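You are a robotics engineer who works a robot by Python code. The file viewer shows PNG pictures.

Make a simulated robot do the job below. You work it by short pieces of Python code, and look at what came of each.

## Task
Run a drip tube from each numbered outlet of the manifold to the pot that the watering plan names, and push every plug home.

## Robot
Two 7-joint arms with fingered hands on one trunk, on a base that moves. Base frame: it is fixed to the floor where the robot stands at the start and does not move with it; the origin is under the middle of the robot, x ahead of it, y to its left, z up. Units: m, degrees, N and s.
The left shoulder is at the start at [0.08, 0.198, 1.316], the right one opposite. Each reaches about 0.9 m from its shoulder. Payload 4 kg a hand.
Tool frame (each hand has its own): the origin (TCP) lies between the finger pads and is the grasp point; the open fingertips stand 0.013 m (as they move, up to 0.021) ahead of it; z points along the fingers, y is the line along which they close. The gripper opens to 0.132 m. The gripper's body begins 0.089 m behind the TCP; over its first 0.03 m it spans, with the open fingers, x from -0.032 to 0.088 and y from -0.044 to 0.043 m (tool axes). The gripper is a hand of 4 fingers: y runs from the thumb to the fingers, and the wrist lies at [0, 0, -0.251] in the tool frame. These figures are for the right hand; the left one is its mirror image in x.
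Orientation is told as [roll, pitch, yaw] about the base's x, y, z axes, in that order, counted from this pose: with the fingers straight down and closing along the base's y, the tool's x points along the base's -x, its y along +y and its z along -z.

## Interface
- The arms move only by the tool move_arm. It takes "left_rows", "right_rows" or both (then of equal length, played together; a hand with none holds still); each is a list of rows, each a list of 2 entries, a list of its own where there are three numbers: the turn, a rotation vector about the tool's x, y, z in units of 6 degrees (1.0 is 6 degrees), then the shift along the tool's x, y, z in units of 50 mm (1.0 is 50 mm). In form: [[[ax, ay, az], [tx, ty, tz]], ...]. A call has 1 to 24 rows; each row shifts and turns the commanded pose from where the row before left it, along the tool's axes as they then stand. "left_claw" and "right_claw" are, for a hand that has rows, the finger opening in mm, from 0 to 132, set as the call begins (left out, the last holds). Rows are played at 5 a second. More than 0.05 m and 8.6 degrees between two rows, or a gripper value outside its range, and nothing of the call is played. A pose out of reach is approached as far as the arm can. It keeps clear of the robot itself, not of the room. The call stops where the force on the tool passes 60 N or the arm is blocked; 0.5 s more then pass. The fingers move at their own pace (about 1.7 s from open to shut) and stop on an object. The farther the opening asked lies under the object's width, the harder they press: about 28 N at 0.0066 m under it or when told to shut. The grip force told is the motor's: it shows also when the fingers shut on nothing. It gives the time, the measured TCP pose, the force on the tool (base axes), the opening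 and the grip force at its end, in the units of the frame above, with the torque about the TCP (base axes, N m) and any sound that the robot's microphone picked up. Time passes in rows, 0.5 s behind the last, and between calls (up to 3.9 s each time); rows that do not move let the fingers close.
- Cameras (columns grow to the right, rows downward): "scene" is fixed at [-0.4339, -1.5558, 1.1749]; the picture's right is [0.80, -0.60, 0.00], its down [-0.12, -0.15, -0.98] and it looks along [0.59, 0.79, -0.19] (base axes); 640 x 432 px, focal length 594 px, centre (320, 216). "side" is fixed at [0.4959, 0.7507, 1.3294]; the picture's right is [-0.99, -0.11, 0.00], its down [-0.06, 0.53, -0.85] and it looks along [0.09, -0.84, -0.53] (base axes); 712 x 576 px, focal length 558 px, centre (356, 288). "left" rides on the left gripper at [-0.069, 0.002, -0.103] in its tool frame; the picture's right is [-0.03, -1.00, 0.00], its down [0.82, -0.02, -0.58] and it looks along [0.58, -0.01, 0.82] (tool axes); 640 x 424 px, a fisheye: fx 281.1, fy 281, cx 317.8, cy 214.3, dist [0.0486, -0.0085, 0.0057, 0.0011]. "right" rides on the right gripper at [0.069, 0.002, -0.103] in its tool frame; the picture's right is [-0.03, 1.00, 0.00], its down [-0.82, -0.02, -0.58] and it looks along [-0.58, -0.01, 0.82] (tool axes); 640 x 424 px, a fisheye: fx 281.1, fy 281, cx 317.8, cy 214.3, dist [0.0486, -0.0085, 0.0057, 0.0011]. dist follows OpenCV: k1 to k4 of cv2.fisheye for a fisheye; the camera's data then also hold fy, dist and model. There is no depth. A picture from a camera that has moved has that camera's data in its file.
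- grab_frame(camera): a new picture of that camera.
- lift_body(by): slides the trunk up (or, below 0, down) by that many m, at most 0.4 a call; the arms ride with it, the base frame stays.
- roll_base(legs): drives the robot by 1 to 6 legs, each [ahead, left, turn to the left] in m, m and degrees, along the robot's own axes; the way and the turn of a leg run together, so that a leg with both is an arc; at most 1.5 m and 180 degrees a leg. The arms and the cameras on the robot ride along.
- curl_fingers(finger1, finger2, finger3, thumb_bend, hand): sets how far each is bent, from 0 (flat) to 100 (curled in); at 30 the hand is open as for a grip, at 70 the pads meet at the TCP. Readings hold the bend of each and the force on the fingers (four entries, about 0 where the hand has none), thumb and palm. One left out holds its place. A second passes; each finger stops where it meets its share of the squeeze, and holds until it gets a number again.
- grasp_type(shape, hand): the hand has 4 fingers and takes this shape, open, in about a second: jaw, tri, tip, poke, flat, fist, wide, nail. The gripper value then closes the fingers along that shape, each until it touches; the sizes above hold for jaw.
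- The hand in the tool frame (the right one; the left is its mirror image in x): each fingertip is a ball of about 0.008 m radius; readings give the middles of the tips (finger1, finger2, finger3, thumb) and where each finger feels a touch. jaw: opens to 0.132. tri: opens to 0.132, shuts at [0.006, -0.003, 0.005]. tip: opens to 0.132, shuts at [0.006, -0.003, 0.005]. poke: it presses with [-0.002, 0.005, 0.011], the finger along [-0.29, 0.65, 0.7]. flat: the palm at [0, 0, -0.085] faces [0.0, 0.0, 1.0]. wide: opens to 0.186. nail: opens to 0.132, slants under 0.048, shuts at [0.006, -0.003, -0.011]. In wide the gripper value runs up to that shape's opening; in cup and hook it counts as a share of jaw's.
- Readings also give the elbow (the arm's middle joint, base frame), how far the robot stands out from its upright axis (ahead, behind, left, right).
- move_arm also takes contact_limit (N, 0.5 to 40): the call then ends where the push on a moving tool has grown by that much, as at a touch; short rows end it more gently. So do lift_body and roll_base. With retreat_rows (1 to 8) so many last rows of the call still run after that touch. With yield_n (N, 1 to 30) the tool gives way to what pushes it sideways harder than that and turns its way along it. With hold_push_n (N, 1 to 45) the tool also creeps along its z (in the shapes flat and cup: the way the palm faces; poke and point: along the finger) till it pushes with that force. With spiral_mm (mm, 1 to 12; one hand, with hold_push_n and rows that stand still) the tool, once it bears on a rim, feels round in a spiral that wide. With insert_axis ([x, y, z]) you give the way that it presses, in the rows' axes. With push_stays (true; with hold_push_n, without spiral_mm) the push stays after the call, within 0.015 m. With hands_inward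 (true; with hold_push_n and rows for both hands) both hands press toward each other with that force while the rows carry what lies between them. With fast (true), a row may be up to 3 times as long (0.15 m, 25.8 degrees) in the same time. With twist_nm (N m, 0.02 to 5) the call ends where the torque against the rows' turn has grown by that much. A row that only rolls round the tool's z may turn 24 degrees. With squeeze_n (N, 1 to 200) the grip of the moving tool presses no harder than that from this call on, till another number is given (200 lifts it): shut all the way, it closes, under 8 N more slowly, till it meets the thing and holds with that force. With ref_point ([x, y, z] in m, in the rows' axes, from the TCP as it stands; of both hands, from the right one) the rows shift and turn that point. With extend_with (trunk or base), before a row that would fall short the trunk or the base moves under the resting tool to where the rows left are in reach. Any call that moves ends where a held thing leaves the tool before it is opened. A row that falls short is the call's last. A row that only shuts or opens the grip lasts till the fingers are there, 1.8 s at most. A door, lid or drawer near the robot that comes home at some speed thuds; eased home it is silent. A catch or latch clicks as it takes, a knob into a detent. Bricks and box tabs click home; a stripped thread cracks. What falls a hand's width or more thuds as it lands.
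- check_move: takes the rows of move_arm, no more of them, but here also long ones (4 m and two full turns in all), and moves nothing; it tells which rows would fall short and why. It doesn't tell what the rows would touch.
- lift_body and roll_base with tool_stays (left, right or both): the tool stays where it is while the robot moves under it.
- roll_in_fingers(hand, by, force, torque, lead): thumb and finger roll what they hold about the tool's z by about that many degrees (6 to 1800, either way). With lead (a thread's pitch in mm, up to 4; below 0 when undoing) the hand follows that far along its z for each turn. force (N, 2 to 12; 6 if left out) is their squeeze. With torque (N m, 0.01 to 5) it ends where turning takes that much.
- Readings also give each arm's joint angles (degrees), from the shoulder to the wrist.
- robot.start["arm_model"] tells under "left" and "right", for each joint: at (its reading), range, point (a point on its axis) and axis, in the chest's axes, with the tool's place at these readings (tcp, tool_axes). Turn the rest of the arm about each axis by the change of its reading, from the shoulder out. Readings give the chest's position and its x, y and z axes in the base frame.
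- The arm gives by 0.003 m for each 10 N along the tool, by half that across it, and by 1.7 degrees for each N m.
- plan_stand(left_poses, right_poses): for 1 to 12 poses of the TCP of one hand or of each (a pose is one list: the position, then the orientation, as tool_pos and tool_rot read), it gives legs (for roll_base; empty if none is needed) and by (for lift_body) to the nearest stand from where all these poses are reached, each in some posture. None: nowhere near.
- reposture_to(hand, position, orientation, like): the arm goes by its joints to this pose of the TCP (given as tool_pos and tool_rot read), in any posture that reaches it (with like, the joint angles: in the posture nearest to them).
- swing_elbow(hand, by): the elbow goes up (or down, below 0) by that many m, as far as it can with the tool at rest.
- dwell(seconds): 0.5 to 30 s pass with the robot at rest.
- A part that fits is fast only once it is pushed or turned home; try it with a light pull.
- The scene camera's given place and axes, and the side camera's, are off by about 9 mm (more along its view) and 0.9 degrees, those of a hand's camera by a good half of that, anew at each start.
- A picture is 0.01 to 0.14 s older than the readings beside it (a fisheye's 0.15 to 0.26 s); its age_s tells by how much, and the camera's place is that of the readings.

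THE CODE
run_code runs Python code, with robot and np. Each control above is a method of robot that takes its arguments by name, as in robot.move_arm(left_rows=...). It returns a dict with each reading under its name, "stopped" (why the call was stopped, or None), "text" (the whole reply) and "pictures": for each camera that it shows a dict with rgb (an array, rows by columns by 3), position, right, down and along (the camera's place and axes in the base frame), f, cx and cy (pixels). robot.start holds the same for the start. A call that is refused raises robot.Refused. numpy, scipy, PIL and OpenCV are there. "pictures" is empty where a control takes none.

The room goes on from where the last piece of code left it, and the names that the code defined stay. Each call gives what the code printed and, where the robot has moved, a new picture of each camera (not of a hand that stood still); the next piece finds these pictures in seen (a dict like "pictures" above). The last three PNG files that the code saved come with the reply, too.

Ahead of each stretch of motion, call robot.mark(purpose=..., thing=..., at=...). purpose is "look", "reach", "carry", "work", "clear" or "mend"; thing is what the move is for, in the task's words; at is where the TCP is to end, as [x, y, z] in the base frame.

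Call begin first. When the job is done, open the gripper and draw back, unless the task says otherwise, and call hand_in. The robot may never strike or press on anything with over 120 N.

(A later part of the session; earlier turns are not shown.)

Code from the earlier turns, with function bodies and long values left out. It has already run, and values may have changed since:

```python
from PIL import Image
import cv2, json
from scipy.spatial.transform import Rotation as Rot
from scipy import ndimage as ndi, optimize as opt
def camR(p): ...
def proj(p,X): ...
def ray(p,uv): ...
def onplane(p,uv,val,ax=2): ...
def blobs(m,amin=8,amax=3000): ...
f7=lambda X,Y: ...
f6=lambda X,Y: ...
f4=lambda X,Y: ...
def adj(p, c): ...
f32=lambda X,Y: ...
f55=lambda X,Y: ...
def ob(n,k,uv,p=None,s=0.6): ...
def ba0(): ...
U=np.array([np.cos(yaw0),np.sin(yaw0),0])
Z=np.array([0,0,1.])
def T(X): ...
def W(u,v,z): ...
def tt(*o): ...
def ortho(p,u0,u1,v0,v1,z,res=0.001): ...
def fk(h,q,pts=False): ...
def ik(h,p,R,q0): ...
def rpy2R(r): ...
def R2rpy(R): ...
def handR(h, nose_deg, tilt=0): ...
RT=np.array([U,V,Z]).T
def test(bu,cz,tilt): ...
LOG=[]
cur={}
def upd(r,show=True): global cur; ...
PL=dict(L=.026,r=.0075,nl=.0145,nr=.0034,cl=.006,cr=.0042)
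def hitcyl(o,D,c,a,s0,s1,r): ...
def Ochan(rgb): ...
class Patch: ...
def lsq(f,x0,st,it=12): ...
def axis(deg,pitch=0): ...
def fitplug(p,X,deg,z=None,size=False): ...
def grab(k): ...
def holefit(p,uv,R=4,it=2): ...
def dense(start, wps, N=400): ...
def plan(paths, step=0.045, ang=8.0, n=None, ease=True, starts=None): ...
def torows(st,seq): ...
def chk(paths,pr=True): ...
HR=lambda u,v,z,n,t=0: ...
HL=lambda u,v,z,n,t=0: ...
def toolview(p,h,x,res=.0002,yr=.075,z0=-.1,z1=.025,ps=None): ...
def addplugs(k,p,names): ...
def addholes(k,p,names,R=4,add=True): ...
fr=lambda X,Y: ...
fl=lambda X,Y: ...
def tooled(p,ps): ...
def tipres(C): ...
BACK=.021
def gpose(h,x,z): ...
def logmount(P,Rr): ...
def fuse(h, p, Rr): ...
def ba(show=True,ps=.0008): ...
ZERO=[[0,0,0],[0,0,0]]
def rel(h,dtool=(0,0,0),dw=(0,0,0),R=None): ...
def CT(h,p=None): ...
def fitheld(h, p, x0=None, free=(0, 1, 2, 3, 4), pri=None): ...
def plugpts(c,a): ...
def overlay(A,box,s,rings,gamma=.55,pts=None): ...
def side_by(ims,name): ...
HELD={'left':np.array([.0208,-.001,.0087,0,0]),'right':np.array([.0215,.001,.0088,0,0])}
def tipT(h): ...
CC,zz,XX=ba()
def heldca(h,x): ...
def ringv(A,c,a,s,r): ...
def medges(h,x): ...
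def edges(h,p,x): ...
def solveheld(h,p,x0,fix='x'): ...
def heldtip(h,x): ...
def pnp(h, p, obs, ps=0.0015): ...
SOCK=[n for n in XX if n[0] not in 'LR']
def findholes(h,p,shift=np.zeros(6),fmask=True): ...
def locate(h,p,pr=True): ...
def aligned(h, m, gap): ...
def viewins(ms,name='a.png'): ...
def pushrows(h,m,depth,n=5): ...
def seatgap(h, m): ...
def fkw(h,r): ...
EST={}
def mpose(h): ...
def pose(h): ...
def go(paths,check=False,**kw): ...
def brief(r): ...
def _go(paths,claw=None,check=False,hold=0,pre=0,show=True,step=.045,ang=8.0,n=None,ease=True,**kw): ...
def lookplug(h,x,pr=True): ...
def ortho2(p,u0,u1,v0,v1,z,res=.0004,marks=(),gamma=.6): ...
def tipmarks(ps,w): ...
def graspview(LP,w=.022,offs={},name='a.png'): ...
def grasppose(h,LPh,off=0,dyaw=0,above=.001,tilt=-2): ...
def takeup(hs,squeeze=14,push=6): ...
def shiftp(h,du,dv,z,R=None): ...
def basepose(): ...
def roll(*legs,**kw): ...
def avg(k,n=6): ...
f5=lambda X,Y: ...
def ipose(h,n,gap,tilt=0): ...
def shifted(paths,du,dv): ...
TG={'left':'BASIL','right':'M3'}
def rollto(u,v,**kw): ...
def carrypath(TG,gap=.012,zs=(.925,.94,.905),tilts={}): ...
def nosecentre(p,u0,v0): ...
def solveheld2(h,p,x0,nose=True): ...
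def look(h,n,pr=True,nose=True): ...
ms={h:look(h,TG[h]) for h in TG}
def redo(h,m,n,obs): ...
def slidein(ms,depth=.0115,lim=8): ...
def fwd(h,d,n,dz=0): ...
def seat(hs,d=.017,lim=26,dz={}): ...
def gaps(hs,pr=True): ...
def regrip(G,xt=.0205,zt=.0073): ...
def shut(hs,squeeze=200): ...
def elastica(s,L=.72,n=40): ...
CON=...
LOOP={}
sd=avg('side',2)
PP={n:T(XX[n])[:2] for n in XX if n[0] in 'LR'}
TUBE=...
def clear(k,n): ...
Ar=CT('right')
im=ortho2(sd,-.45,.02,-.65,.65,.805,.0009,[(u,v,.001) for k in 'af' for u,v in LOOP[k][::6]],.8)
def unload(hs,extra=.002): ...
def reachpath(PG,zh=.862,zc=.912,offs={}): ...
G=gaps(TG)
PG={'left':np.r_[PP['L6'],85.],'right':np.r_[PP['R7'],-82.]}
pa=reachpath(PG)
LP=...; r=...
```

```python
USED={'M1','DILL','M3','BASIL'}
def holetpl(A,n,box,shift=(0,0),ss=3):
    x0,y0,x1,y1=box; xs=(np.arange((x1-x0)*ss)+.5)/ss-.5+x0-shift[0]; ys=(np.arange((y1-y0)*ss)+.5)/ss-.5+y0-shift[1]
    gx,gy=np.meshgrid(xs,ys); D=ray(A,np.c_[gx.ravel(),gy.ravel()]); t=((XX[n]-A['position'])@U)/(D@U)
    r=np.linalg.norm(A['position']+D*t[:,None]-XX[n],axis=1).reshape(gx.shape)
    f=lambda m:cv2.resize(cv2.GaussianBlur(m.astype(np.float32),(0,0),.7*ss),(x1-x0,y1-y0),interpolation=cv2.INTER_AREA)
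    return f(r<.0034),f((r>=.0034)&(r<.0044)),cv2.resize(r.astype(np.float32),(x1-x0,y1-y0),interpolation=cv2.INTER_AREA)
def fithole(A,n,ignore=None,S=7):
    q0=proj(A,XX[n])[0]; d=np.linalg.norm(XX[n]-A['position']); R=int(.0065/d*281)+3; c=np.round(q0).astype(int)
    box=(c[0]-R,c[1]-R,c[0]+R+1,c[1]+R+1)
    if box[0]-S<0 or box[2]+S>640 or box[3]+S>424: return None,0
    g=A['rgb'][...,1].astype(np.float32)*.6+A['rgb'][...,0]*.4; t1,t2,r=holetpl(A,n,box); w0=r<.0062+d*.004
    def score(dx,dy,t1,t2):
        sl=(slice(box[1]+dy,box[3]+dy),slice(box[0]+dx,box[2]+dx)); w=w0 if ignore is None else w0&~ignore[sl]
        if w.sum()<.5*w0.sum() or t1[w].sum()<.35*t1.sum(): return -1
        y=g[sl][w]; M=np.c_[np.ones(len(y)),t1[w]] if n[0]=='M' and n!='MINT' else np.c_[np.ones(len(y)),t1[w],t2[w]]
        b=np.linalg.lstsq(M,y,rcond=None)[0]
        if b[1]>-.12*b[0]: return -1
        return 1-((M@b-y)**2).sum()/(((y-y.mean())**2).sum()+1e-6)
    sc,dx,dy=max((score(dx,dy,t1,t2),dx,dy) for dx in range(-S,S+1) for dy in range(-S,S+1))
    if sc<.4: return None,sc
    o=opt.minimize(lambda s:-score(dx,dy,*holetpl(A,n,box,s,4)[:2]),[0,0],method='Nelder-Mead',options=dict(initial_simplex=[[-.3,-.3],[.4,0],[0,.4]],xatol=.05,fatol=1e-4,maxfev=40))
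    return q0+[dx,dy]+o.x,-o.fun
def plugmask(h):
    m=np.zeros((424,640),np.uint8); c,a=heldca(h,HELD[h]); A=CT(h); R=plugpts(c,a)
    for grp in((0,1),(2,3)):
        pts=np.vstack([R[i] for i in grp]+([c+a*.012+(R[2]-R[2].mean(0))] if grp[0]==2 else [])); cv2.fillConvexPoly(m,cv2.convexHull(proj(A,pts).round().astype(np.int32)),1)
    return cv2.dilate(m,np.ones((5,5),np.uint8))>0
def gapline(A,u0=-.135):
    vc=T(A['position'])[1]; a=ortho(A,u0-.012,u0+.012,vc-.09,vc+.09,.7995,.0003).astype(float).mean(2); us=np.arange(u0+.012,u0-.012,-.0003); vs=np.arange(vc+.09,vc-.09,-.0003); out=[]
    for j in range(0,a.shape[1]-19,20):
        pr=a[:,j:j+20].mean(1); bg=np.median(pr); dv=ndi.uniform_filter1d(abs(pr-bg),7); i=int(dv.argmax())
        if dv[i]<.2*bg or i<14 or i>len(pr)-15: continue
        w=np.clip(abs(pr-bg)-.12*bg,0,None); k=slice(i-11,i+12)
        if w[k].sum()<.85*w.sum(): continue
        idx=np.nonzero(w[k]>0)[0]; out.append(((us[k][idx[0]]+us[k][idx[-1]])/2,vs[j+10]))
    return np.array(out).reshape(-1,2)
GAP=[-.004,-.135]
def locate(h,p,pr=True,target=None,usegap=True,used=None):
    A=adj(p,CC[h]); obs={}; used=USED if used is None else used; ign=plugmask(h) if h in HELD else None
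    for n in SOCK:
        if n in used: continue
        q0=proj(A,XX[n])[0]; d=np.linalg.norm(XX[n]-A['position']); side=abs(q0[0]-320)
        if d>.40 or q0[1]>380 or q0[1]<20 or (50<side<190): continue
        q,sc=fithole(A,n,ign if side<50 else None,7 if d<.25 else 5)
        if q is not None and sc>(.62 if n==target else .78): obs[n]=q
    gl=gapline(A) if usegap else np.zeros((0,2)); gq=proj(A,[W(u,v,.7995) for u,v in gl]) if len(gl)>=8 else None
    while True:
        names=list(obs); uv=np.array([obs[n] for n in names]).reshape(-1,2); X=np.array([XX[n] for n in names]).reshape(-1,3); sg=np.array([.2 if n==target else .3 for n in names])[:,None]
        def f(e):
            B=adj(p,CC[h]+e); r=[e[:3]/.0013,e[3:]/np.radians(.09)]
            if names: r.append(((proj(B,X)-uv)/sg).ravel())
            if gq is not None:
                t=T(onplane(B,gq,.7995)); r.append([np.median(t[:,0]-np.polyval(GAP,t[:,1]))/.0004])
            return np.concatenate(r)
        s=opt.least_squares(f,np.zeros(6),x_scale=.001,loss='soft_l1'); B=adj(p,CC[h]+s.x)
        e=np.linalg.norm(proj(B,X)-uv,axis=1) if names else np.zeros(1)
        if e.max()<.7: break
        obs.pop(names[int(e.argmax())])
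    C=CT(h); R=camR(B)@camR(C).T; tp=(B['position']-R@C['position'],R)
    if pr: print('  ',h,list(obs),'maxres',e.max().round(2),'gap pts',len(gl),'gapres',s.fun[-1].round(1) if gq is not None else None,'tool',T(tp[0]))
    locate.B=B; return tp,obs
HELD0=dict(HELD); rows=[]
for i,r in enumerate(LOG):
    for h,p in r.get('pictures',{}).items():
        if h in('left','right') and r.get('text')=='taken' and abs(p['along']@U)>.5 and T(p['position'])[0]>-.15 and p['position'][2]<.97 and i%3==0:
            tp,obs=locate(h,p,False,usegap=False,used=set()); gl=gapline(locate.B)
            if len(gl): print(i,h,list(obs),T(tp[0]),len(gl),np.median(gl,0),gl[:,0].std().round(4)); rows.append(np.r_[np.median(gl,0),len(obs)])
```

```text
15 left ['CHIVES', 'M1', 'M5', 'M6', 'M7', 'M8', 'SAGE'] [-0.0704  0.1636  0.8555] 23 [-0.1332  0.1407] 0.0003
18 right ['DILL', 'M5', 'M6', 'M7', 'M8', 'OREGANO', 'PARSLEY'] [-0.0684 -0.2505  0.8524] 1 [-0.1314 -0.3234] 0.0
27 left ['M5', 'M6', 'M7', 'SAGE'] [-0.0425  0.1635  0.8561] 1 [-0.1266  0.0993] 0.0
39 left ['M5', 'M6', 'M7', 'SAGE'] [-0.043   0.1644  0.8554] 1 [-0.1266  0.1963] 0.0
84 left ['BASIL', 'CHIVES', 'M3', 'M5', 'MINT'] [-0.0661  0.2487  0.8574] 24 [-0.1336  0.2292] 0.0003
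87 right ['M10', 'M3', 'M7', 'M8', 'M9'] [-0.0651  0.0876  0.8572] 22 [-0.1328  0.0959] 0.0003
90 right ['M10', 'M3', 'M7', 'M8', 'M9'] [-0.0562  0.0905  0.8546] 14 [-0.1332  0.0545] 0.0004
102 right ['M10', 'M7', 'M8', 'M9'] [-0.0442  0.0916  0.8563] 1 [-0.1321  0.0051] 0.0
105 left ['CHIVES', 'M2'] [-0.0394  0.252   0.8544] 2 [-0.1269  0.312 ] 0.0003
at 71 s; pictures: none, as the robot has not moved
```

```python
GAP[:]=[-.004,-.1327]; HELD.update(HELD0); HS=('left','right')
def look(h,n,pr=True,nose=True):
    p=fuse(h,grab(h),cur); x,e=solveheld2(h,p,HELD[h],nose); HELD[h]=x; tp,obs=locate(h,p,pr,n)
    tip,a=heldtip(h,x); hole=tp[1].T@(XX[n]-tp[0]); ax=tp[1].T@axis(.2); d=RT.T@tp[1]@(hole-tip)
    if pr: print('  ',h,'held',x,'res',e[4:],'hole-tip uvz mm',(d*1000).round(1),'angle',np.degrees(np.cross(a,ax)).round(1))
    return dict(p=p,tp=tp,tip=tip,a=a,hole=hole,ax=ax,d=d,obs=obs)
def aligned(h,m,gap):
    rv=np.cross(m['a'],m['ax']); rv[1]*=.4; dR=Rot.from_rotvec(rv if np.degrees(np.linalg.norm(rv))>1.5 else 0*rv).as_matrix()
    dt=m['hole']-gap*m['ax']-dR@m['tip']; p,R=pose(h); return (p+R@dt,R@dR)
def gaps(hs,pr=True):
    out={}
    for h in hs:
        p=fuse(h,grab(h),cur); tp,obs=locate(h,p,False,usegap=False,used=USED|set(TG.values())); m=dict(p=p,tp=tp,hole=tp[1].T@(XX[TG[h]]-tp[0]),ax=tp[1].T@axis(.2),tip=heldtip(h,HELD[h])[0],obs=obs)
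        m['g'],m['x']=seatgap(h,m); out[h]=m
        if pr: print('  ',h,list(obs),'gap mm',(m['g']*1000).round(1),'plug',m['x'])
    return out
def takeup(hs,squeeze=18,push=6,tilt=4.):
    r=upd(robot.move_arm(**{h+'_rows':[ZERO]*3 for h in hs},hold_push_n=push),False); brief(r)
    for h in hs:
        p=grab(h); x,e=solveheld(h,p,[BACK,0,.0085,0,tilt],fix='z'); HELD[h]=x; print('  ',h,'open',x,e)
    r=shut(hs,squeeze)
    for h in hs:
        EST.pop(h,None); p=grab(h); x,e=solveheld(h,p,HELD[h]); print('  ',h,'shut',x,e,cur[h+'_touch'])
def held_ok():
    ok=True
    for h in HS:
        x,e=solveheld(h,grab(h),HELD[h]); HELD[h]=x; print('  ',h,'held',x); ok&=min(cur[h+'_finger forces'][1:3])>4 and .004<x[2]<.0135
    return ok
def combpath(u1,dv,z=.893,zlow=.856):
    pa={}
    for h,s in(('left',1),('right',-1)):
        t=T(pose(h)[0]); du=u1-t[0]
        pa[h]=[shiftp(h,-.001,-s*.001,.837),shiftp(h,.3*du,.45*dv,zlow+.01,Rot.from_matrix([pose(h)[1],handR(h,90*s)]).mean().as_matrix()),shiftp(h,du,dv,z,handR(h,90*s))]
    d0=np.linalg.norm(pose('left')[0]-pose('right')[0]); d1=np.linalg.norm(pa['left'][-1][0]-pa['right'][-1][0]); print('   span',round(d0,4),round(d1,4))
    return pa
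def markto(purpose,thing,p): robot.mark(purpose=purpose,thing=thing,at=[round(float(x),4) for x in p])
def plugin(name):
    global ms,G
    ms={h:look(h,TG[h]) for h in TG}; viewins(ms)
    assert all(TG[h] in ms[h]['obs'] and np.linalg.norm(ms[h]['d'][1:])<.012 for h in TG),'first look'
    r=go({h:[aligned(h,ms[h],.0045)] for h in TG},n=2,hold=2)
    ms={h:look(h,TG[h]) for h in TG}; viewins(ms)
    assert all(np.linalg.norm(ms[h]['d'][1:])<.0045 and (TG[h] in ms[h]['obs'] or len(ms[h]['obs'])>=2) for h in TG),'second look'
    markto('work','plugs into '+name,pose('left')[0]+.021*U)
    r=slidein(ms,.0125); G=gaps(TG); viewins(G,'b.png')
    assert all(G[h]['g'].mean()<.0115 for h in G),'not in'
    finish(name)
def finish(name,force_regrip=False):
    global G
    weak=[h for h in TG if force_regrip or min(cur[h+'_finger forces'][1:3])<13 or G[h]['x'][2]>.0108]
    if weak:
        print('   regrip',weak); regrip({h:G[h] for h in weak}); G.update(gaps(weak))
        assert all(.005<G[h]['x'][2]<.0098 and G[h]['g'].mean()<.0115 for h in weak),'regrip place'
        shut(weak)
    Ft=sum(U@np.array(cur[k+'_contact_force']) for k in HS)
    r=upd(robot.move_arm(**{h+'_rows':fwd(h,G[h]['g'].mean()+.011+Ft*.0003,5)+[ZERO] for h in TG},contact_limit=26),False); brief(r); G=gaps(TG); viewins(G,'c.png')
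    finish.heard=r.get('heard'); return r
TG={'left':'SAGE','right':'M6'}
gp={h:grasppose(h,LP[h],tilt=-4) for h in HS}
markto('reach','plugs of the third drip tube',gp['left'][0])
r=go({h:[(gp[h][0]+.022*Z,gp[h][1]),gp[h]] for h in gp},step=.02)
takeup(HS)
pa=combpath(-.245,.02); r=go(pa,check=True,step=.035); assert r['ok']
markto('carry','third drip tube, out from under the plugged ones',pa['left'][-1][0]-.15*U)
r=go(pa,step=.035); assert held_ok()
r=roll([-.15,0,0]); assert not r['stopped']; PA={k:grab(k) for k in('scene','side')}
markto('carry','third drip tube, to outlet 6 and SAGE',ipose('left','SAGE',.012)[0])
r=rollto(-.665,.06); assert held_ok()
pa=carrypath(TG); r=go(pa,check=True,step=.04); assert r['ok']
r=go(pa,step=.04,hold=2); assert not r['stopped']
plugin('outlet 6 and the SAGE socket')
```

```text
t 72.6 stopped None heard None | left [-0.1637  0.3261  0.8177] F [-0.3 -0.2 -1.3] g 0.1 ff [0.0, 0.0, 0.0, 0.0] | right [-0.1052 -0.3776  0.8164] F [-0.1 -0.8 -0.2] g 0.0 ff [0.0, 0.0, 0.0, 0.0]
   err {'left': array([-3.1,  1.3,  0.8]), 'right': array([-3.9, -0.2, -3.5])}
t 73.7 stopped None heard None | left [-0.1625  0.3244  0.8157] F [-0.8 -1.9  7.7] g 0.0 ff [0.1, 4.5, 2.9, 0.1] | right [-0.1037 -0.3767  0.8156] F [-0.3  1.2  4.9] g 0.0 ff [0.0, 4.1, 1.6, 0.0]
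   left open [ 0.0201  0.0005  0.0085 -0.1474  4.    ] [-0.29  0.37  0.   -0.01  1.71]
   right open [0.0198 0.     0.0085 0.6368 4.    ] [-0.58  0.74 -0.01  0.01  1.6 ]
t 75.2 stopped None heard None | left [-0.1626  0.3248  0.8154] F [-0.7  0.6  5.3] g 12.9 ff [0.0, 2.4, 4.1, 0.0] | right [-0.1035 -0.3771  0.8155] F [-0.8 -0.3  7. ] g 18.2 ff [0.0, 11.7, 12.7, 0.0]
   left shut [ 0.0201  0.0001  0.0089 -3.1827  4.2107] [0.   0.   0.   0.   0.33] [None, [0.0217, 0.01, 0.0106], [0.0219, -0.0117, 0.0119], None]
   right shut [ 0.0198 -0.0002  0.0093  0.0266  3.747 ] [-0.    0.   -0.   -0.    0.12] [None, [-0.0196, 0.0072, 0.0067], [-0.0187, -0.0078, 0.0081], None]
   span 0.7044 0.702
7 rows: every row is in reach
t 77.6 stopped None heard None | left [-0.2459  0.3443  0.8901] F [ 0.4 -0.9 -0.3] g 18.2 ff [0.1, 15.3, 14.9, 0.0] | right [-0.2458 -0.3596  0.8935] F [0.2 1.  0.1] g 17.7 ff [0.0, 16.9, 17.0, 0.0]
   err {'left': array([-0.9, -0.5, -2.9]), 'right': array([-0.8, -2.5,  0.5])}
   left held [ 0.0201  0.0004  0.0082 -2.0352  6.8153]
   right held [ 0.0198  0.0003  0.0097 -0.8032  4.8237]
t 79.2 stopped None heard None | left [-0.3905  0.3444  0.8901] F [ 0.6 -0.1 -0.7] g 17.8 ff [0.0, 15.3, 14.9, 0.0] | right [-0.3873 -0.3588  0.8913] F [ 0.3  1.  -0.4] g 17.9 ff [0.0, 16.9, 17.1, 0.0]
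   base (array([-0.7612,  0.0864]), np.float64(0.7557241358213043))
t 81.0 stopped None heard None | left [-0.2938  0.3176  0.8894] F [0.  0.  0.2] g 18.3 ff [0.0, 15.3, 14.9, 0.1] | right [-0.2906 -0.385   0.8915] F [ 0.4  0.1 -1. ] g 18.3 ff [0.0, 17.0, 16.9, 0.1]
   base (array([-0.6657,  0.0554]), np.float64(1.055724135821304))
   left held [ 0.0201  0.0005  0.0082 -1.5867  6.6574]
   right held [ 0.0198  0.0014  0.0098 -6.3745  5.569 ]
15 rows: every row is in reach
t 85.8 stopped None heard None | left [-0.0677  0.3412  0.8547] F [-0.1  0.2  0.5] g 18.1 ff [0.0, 15.2, 14.9, 0.0] | right [-0.0661 -0.0136  0.8553] F [ 0.4 -0.6 -0.1] g 17.9 ff [0.0, 16.0, 16.0, 0.0]
   err {'left': array([-1.5,  1.5,  1.8]), 'right': array([-1.8,  0.2,  0.3])}
   left ['M2', 'MINT', 'SAGE', 'THYME'] maxres 0.17 gap pts 25 gapres -0.2 tool [-0.0687  0.341   0.8541]
   left held [ 0.0201  0.0005  0.0084 -2.1898  5.8447] res [1.17 0.5 ] hole-tip uvz mm [14.5 -1.7 -0.7] angle [ 0.  -5.9  2.3]
   right ['M10', 'M2', 'M6'] maxres 0.33 gap pts 23 gapres -0.2 tool [-0.0663 -0.0141  0.8551]
   right held [ 0.0198  0.      0.0106 -0.3057  3.5539] res [0.87 1.7 ] hole-tip uvz mm [13.7 -1.1  1.7] angle [ 0.   3.7 -0.7]
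t 87.2 stopped None heard None | left [-0.0585  0.3425  0.8559] F [ 0.7 -0.   0.3] g 17.4 ff [0.0, 15.0, 14.8, 0.0] | right [-0.0555 -0.0142  0.86  ] F [ 0.5  0.4 -0.5] g 18.1 ff [0.0, 16.0, 15.9, 0.0]
   err {'left': array([-2.7,  2.5,  1.7]), 'right': array([-0.7,  1.3,  2. ])}
   left ['M2', 'MINT', 'SAGE'] maxres 0.08 gap pts 18 gapres -0.3 tool [-0.0593  0.3412  0.8551]
   left held [ 0.0201  0.0004  0.0084 -2.2192  5.5362] res [1.01 0.4 ] hole-tip uvz mm [5.3 0.1 0.3] angle [-0.1 -3.5 -0. ]
   right ['M10', 'M2', 'M6'] maxres 0.28 gap pts 20 gapres 0.0 tool [-0.0571 -0.0151  0.8598]
   right held [ 0.0198  0.0002  0.0107 -0.3413  3.2574] res [-4.91  1.3 ] hole-tip uvz mm [ 4.8 -1.1 -1.5] angle [-0.   2.   0.3]
t 88.9 stopped None heard None | left [-0.043   0.3418  0.8549] F [-5.6  0.3  0.2] g 18.3 ff [0.1, 15.4, 14.7, 0.1] | right [-0.0408 -0.0155  0.8581] F [-7.5  0.5  3.1] g 17.9 ff [0.1, 18.3, 17.6, 0.0]
   left ['M2', 'MINT'] gap mm [12.  11.4] plug [ 0.0172  0.0003  0.0061 -2.1509  2.2944]
   right ['M10', 'M2'] gap mm [7.2 7.4] plug [ 0.0178  0.0004  0.0084 -0.6197  1.4962]
Traceback (most recent call last):
  File "code55", line 72, in <module>
    plugin('outlet 6 and the SAGE socket')
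    ~~~~~~^^^^^^^^^^^^^^^^^^^^^^^^^^^^^^^^
  File "code55", line 47, in plugin
    assert all(G[h]['g'].mean()<.0115 for h in G),'not in'
           ~~~^^^^^^^^^^^^^^^^^^^^^^^^^^^^^^^^^^^
AssertionError: not in
at 89 s; pictures: scene, right, left, side, a.png, b.png
```

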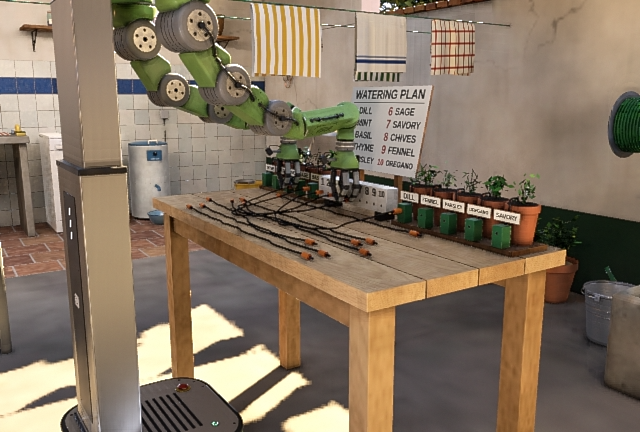

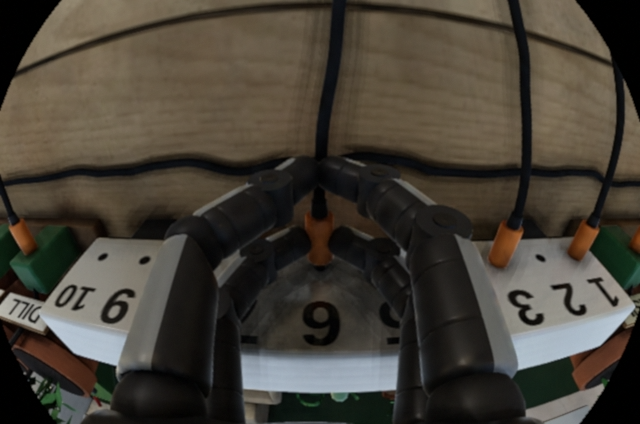

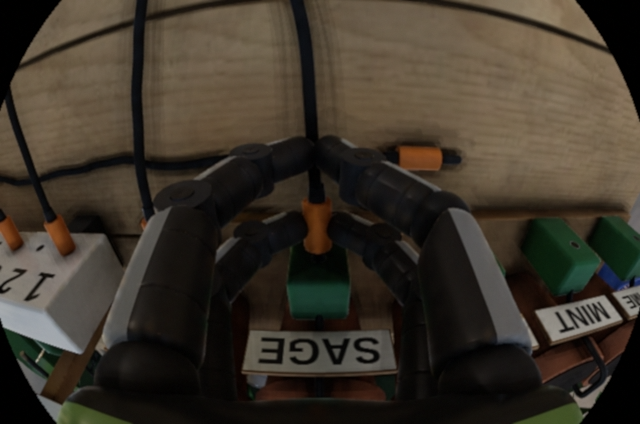

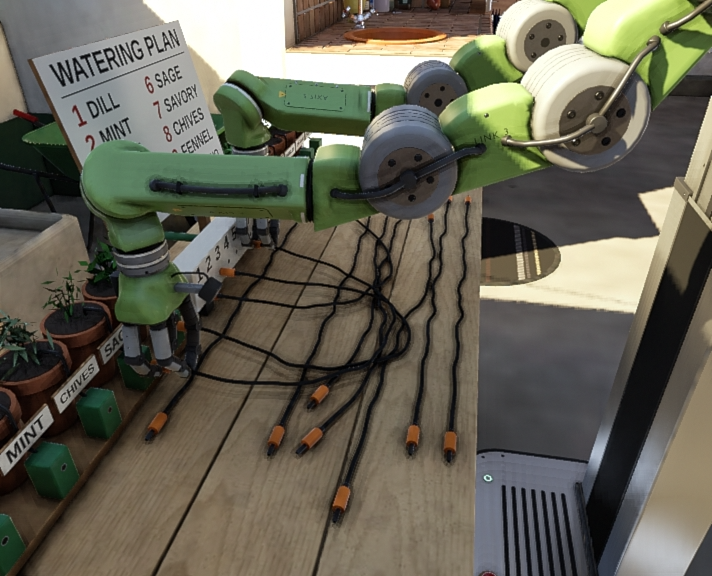

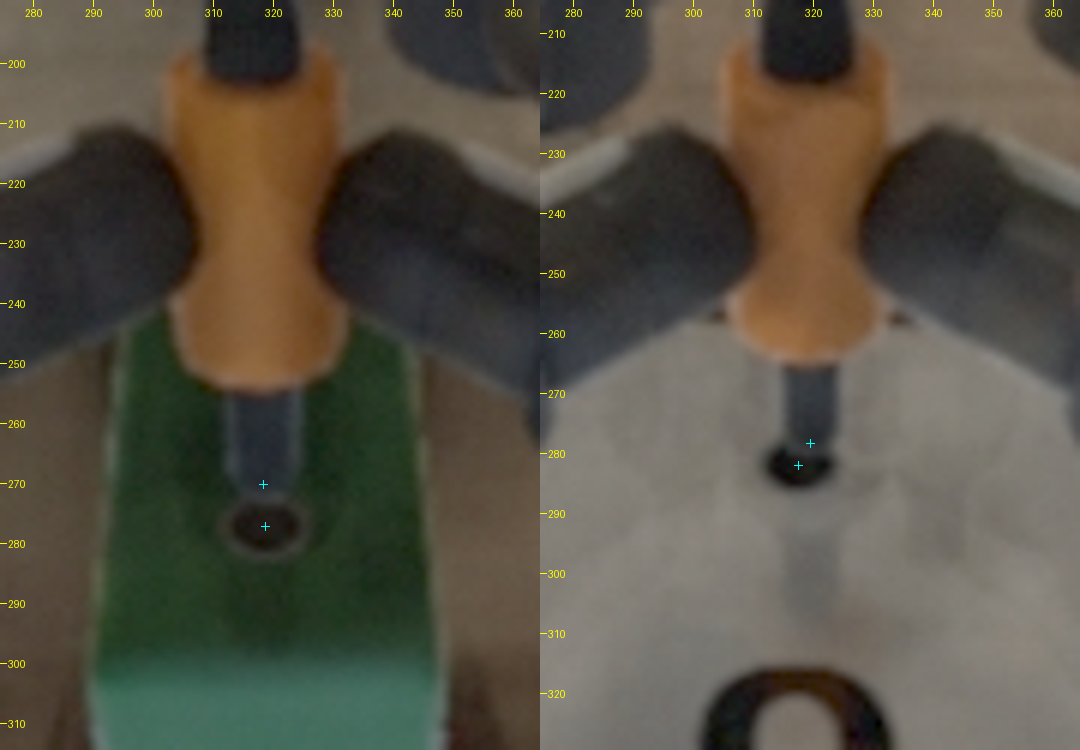

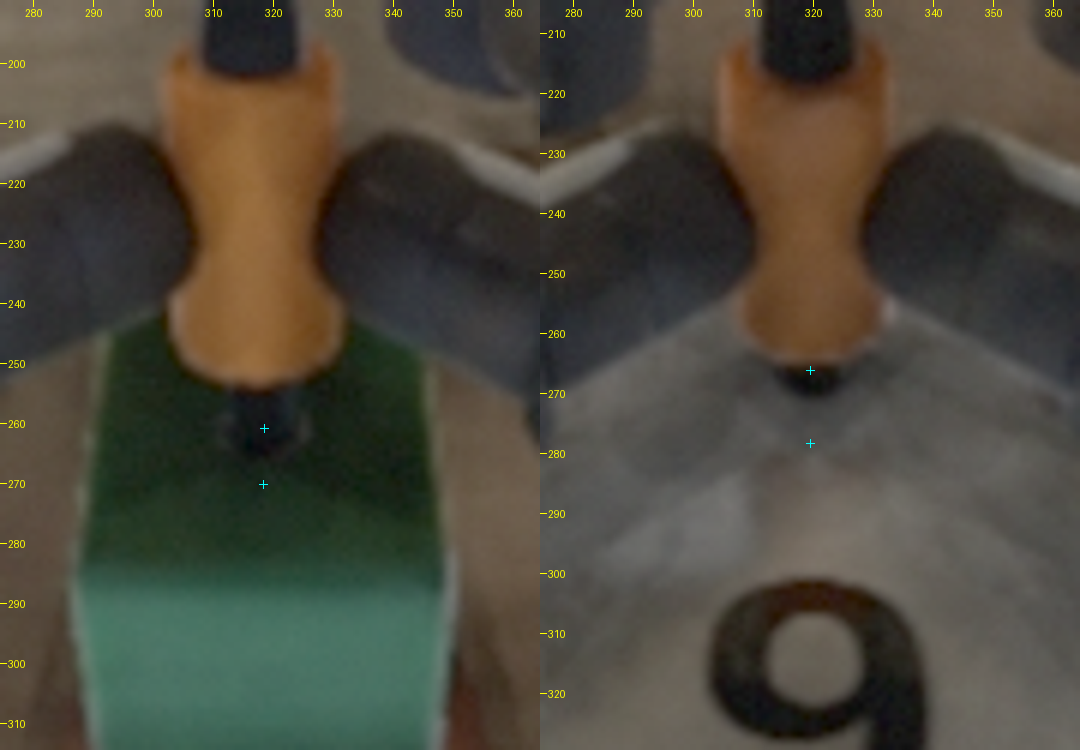

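```python
r=upd(robot.move_arm(left_rows=fwd('left',.0055,2,.0015)+[ZERO],contact_limit=12),False); brief(r)
G=gaps(TG); viewins(G,'b.png')
assert all(G[h]['g'].mean()<.0095 for h in G)
r=finish('outlet 6 and the SAGE socket')
```

```text
t 90.0 stopped None heard None | left [-0.04    0.3422  0.8562] F [-13.4   0.7   2.4] g 17.6 ff [0.0, 15.3, 15.2, 0.1] | right [-0.0411 -0.0157  0.8579] F [-5.1  0.2  0.6] g 18.3 ff [0.1, 17.0, 16.3, 0.0]
   left ['M2', 'MINT'] gap mm [5.2 5.1] plug [ 0.0182 -0.0001  0.0074 -2.0145  2.5931]
   right ['M10', 'M2'] gap mm [7.3 7.2] plug [ 0.0179  0.0004  0.0089 -0.6412  1.2711]
t 91.3 stopped None heard snap, snap | left [-0.0338  0.3422  0.8563] F [-21.5   1.8   3.2] g 17.7 ff [0.1, 15.3, 16.1, 0.0] | right [-0.0333 -0.0153  0.859 ] F [-12.6  -0.8   1.9] g 18.4 ff [0.0, 16.1, 17.1, 0.1]
   left ['M2', 'MINT'] gap mm [-0.4  0.5] plug [ 0.0176 -0.0003  0.0074 -1.9452  2.6843]
   right ['M10', 'M2'] gap mm [0.3 0.6] plug [ 0.0176 -0.      0.0094 -0.5575  1.601 ]
at 91 s; pictures: scene, right, left, side, b.png, c.png
```

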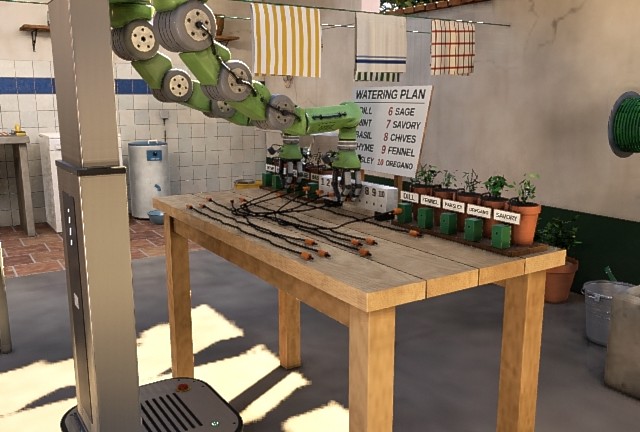

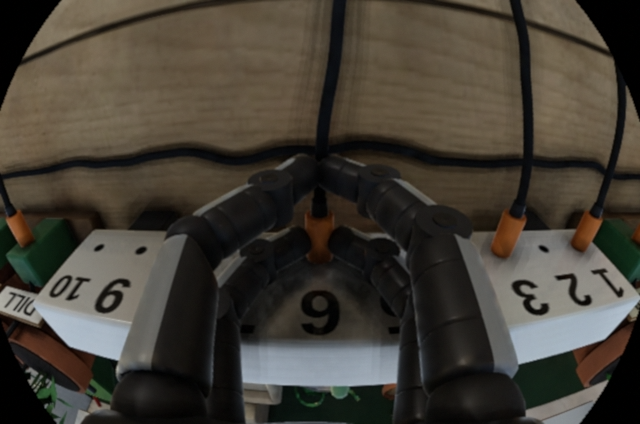

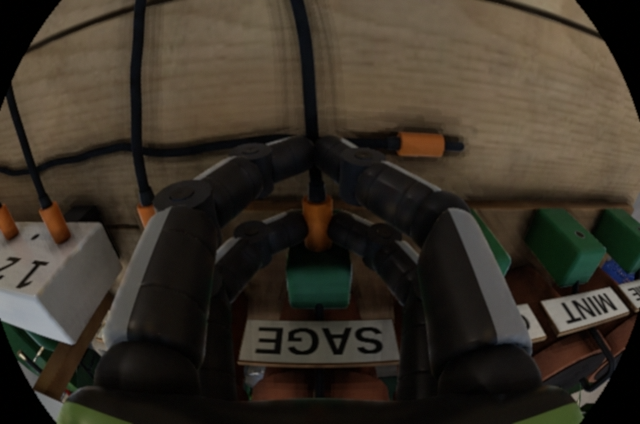

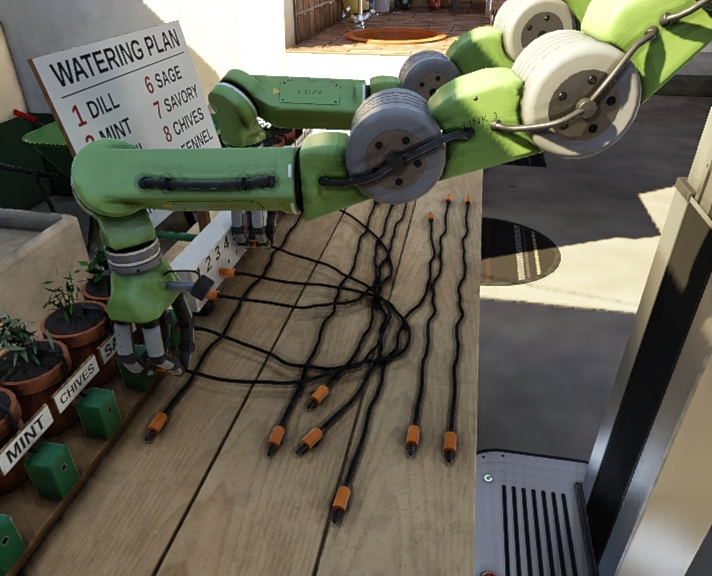

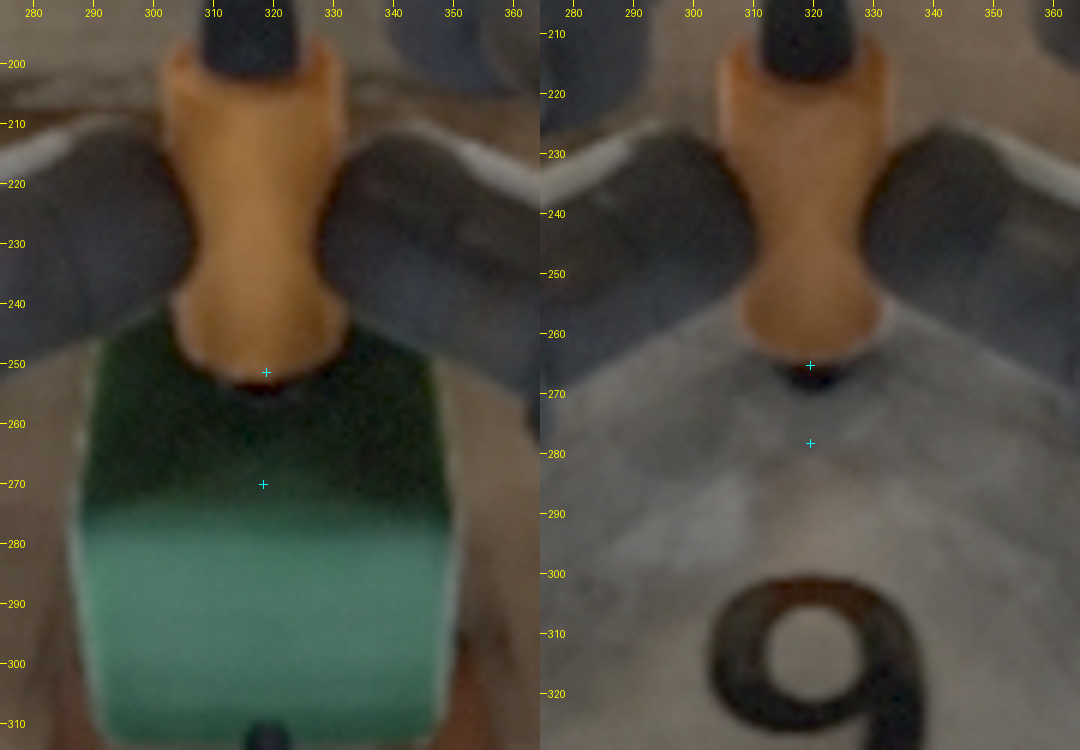

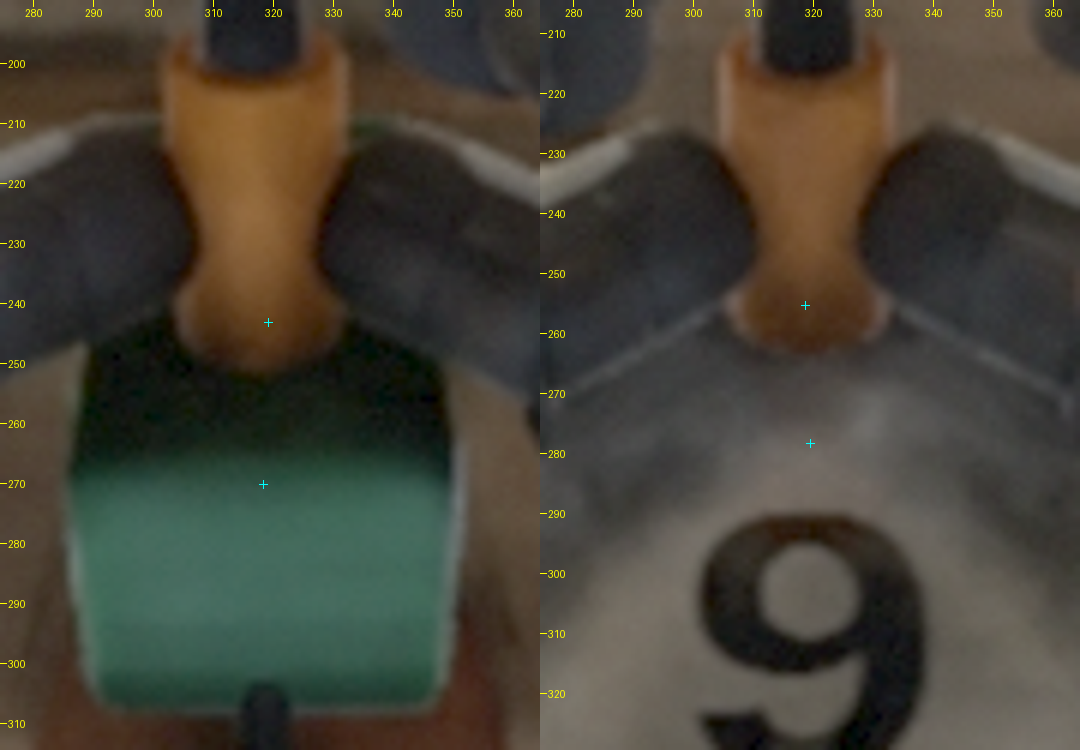

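```python
def seatcheck(B,names):
    out={}
    for n in names:
        c0=XX[n]-U*PL['L']/2; pa_=Patch(B,c0,.02)
        f=lambda x:(pa_.render(c0-U*x[0],U)-pa_.O).ravel(); x,r=lsq(f,[0.],[.0004]); out[n]=(round(float(x[0])*1000,1),round(float(r@r/pa_.O.sum()),2))
    return out
tp,obs=locate('right',G['right']['p'],usegap=False,used=USED|{'M6'}); print(seatcheck(locate.B,['M1','M3','DILL']))
markto('work','plugs in outlet 6 and the SAGE socket: light pull to try them',mpose('left')[0])
unload(TG); G=gaps(TG); USED|=set(TG.values()); BACK=.022
PG={'left':np.r_[PP['L9'],89.],'right':np.r_[PP['R9'],-90.]}
pa=reachpath(PG,.875,.915,{h:-.026*U for h in HS}); r=go(pa,check=True); assert r['ok']
markto('reach','plugs of the fourth drip tube',pa['left'][-1][0])
r=go(pa,claw={'left':70,'right':70},pre=1,hold=2)
LP={h:lookplug(h,PG[h]) for h in PG}; graspview(LP,.07,{h:-.026*U for h in HS})
side_by([Image.fromarray(toolview(adj(LP[h][2],CC[h]),h,s*(.018-.0095),ps=LP[h][2]['tool'])) for h,s in(('left',1),('right',-1))],'b.png')
```

```text
right ['M10', 'M2'] maxres 0.03 gap pts 0 gapres None tool [-0.0341 -0.0157  0.858 ]
{'M1': (0.2, 0.07), 'M3': (0.2, 0.06), 'DILL': (0.8, 0.05)}
t 92.4 stopped None heard None | left [-0.0354  0.342   0.8573] F [-2.2 -1.2 -2.5] g 18.2 ff [0.1, 14.6, 12.9, 0.0] | right [-0.0337 -0.0147  0.8602] F [3.6 0.6 0.5] g 13.1 ff [0.0, 10.4, 9.0, 0.0]
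   left ['M2', 'MINT'] gap mm [-0.6  0.2] plug [ 0.019   0.0002  0.0085 -2.1854  2.2989]
   right ['M10', 'M2'] gap mm [-0.6  0.2] plug [ 0.0191  0.0002  0.0106 -0.6088  1.0932]
14 rows: every row is in reach
t 98.3 stopped None heard None | left [-0.0745  0.3784  0.8768] F [-0.7 -0.2  0.8] g 0.1 ff [0.1, 0.0, 0.1, 0.1] | right [-0.0723 -0.3322  0.8702] F [0.7 0.3 0.2] g 0.0 ff [0.0, 0.0, 0.1, 0.1]
   err {'left': array([-3.4, -0.3,  1.8]), 'right': array([-3.3, -0.5, -4.8])}
   left plug [-0.0454  0.4026 90.0595] 0.033 in tool [0.0247 0.0289 0.0717] tool z 0.8778
   right plug [ -0.0438  -0.353  -90.236 ] 0.031 in tool [-0.0214  0.0294  0.0638] tool z 0.8703
at 98 s; pictures: scene, right, left, side, a.png, b.png
```

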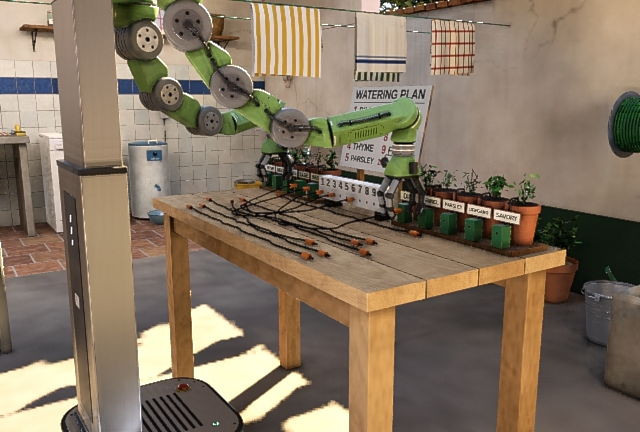

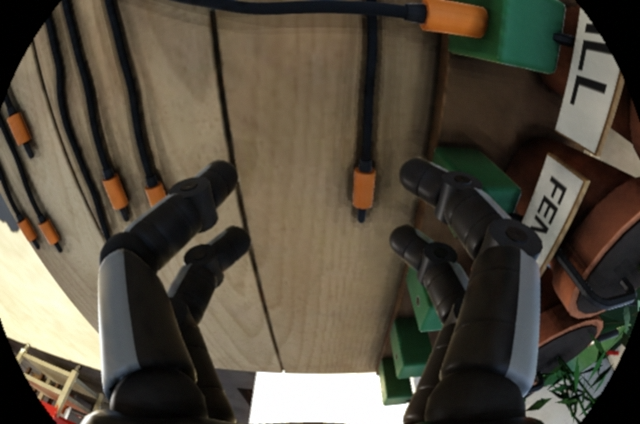

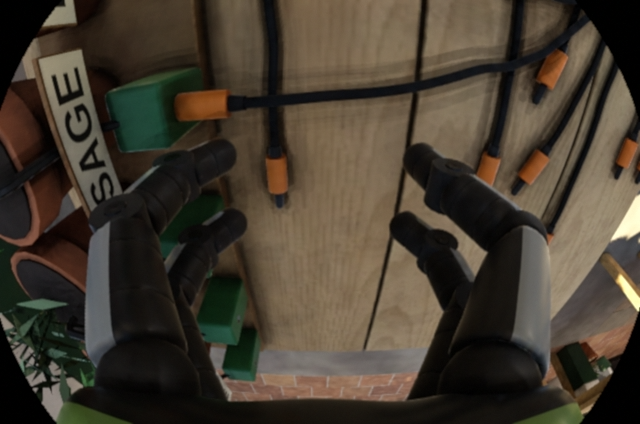

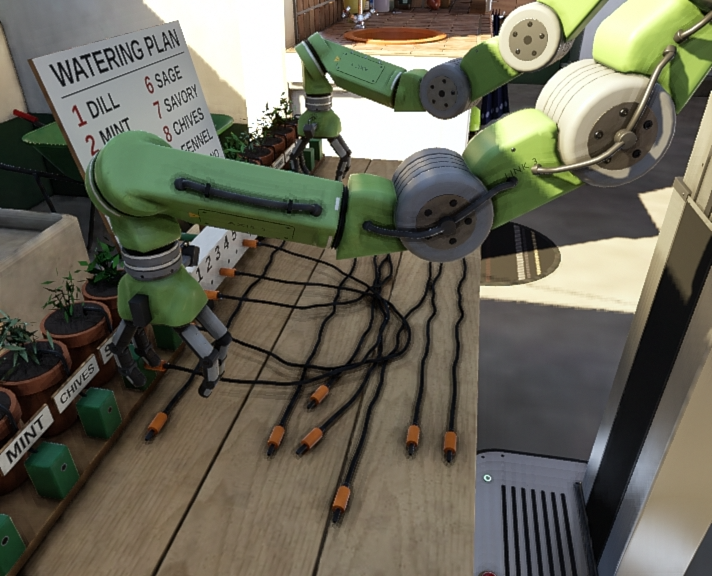

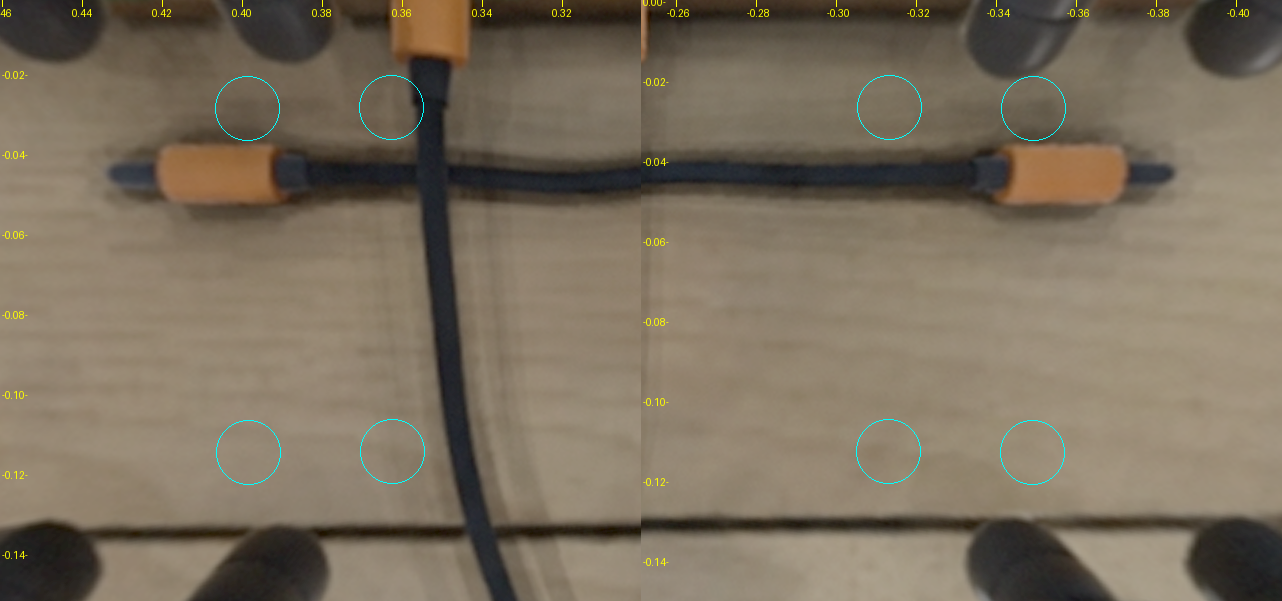

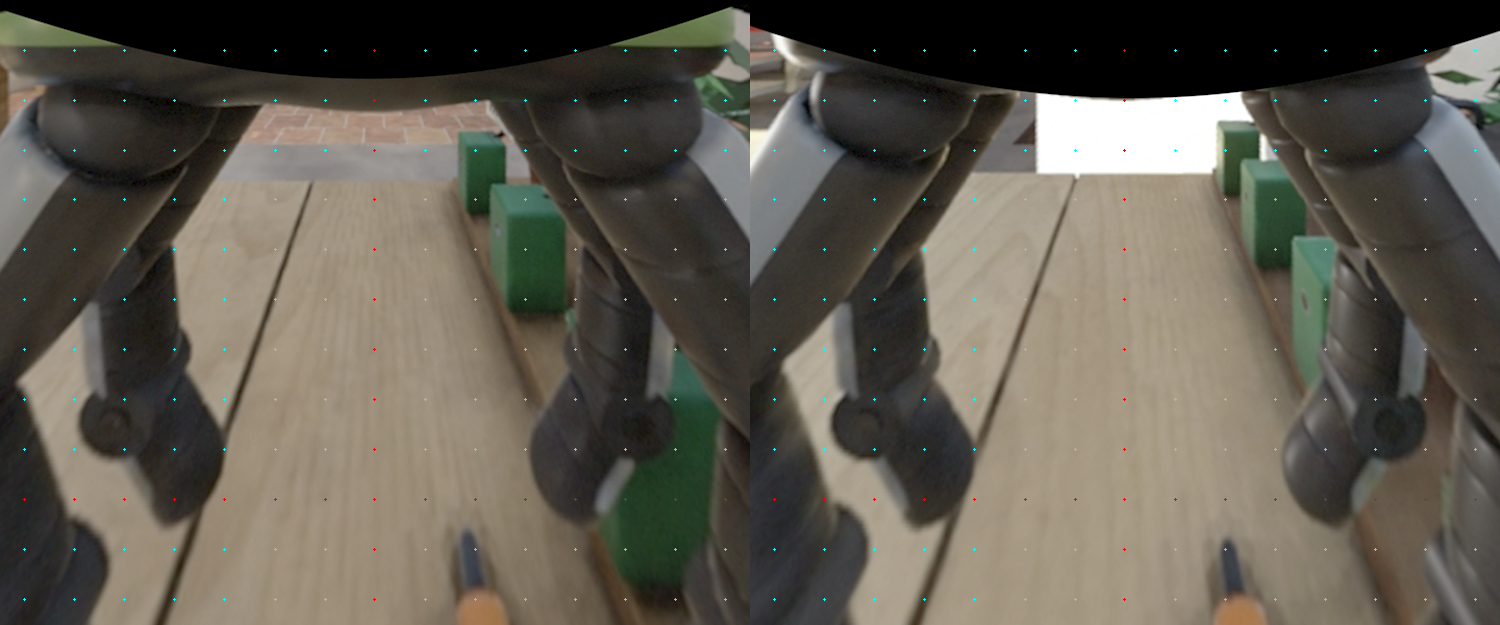

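```python
TG={'left':'M9','right':'FENNEL'}
gp={h:grasppose(h,LP[h],-.0255*U,tilt=-3.5,above=.0025) for h in HS}
markto('reach','plugs of the fourth drip tube',gp['left'][0])
r=go({h:[(gp[h][0]+.04*Z,gp[h][1]),gp[h]] for h in gp},step=.02,contact_limit=8); assert not r['stopped']
r=upd(robot.move_arm(left_rows=[ZERO],right_rows=[ZERO],left_claw=19,right_claw=19),False); brief(r)
PQ={h:grab(h) for h in HS}; ims=[]
for h in HS:
    x,e,ca=fitheld(h,PQ[h],[BACK,.002,.0105,0,3.5],free=(0,1,3)); print(h,x,e,mpose(h)[0][2]); ims.append(overlay(CT(h,PQ[h]),(260,130,380,300),5,plugpts(*ca)))
side_by(ims,'a.png')
```

```text
t 101.4 stopped None heard None | left [-0.0698  0.3804  0.8175] F [0.3 0.5 0.4] g 0.1 ff [0.0, 0.0, 0.1, 0.0] | right [-0.0692 -0.334   0.8215] F [-2.2 -0.3  0.4] g 0.1 ff [1.7, 0.0, 0.1, 0.0]
   err {'left': array([-2.5, -1.1,  1.7]), 'right': array([-4.1, -2.4, -2.2])}
t 103.1 stopped None heard None | left [-0.0698  0.3807  0.8173] F [-0.1  0.3 -0.4] g 0.0 ff [0.0, 0.1, 0.1, 0.0] | right [-0.069  -0.334   0.8215] F [ 0.5 -0.4 -0.3] g 0.1 ff [0.1, 0.0, 0.0, 0.1]
left [ 0.0207  0.0002  0.0105 -6.0232  3.5   ] 0.0781254470021193 0.8173
right [ 0.0179  0.0025  0.0105 -9.614   3.5   ] 0.03743197140018948 0.8215
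at 103 s; pictures: scene, right, left, side, a.png
```

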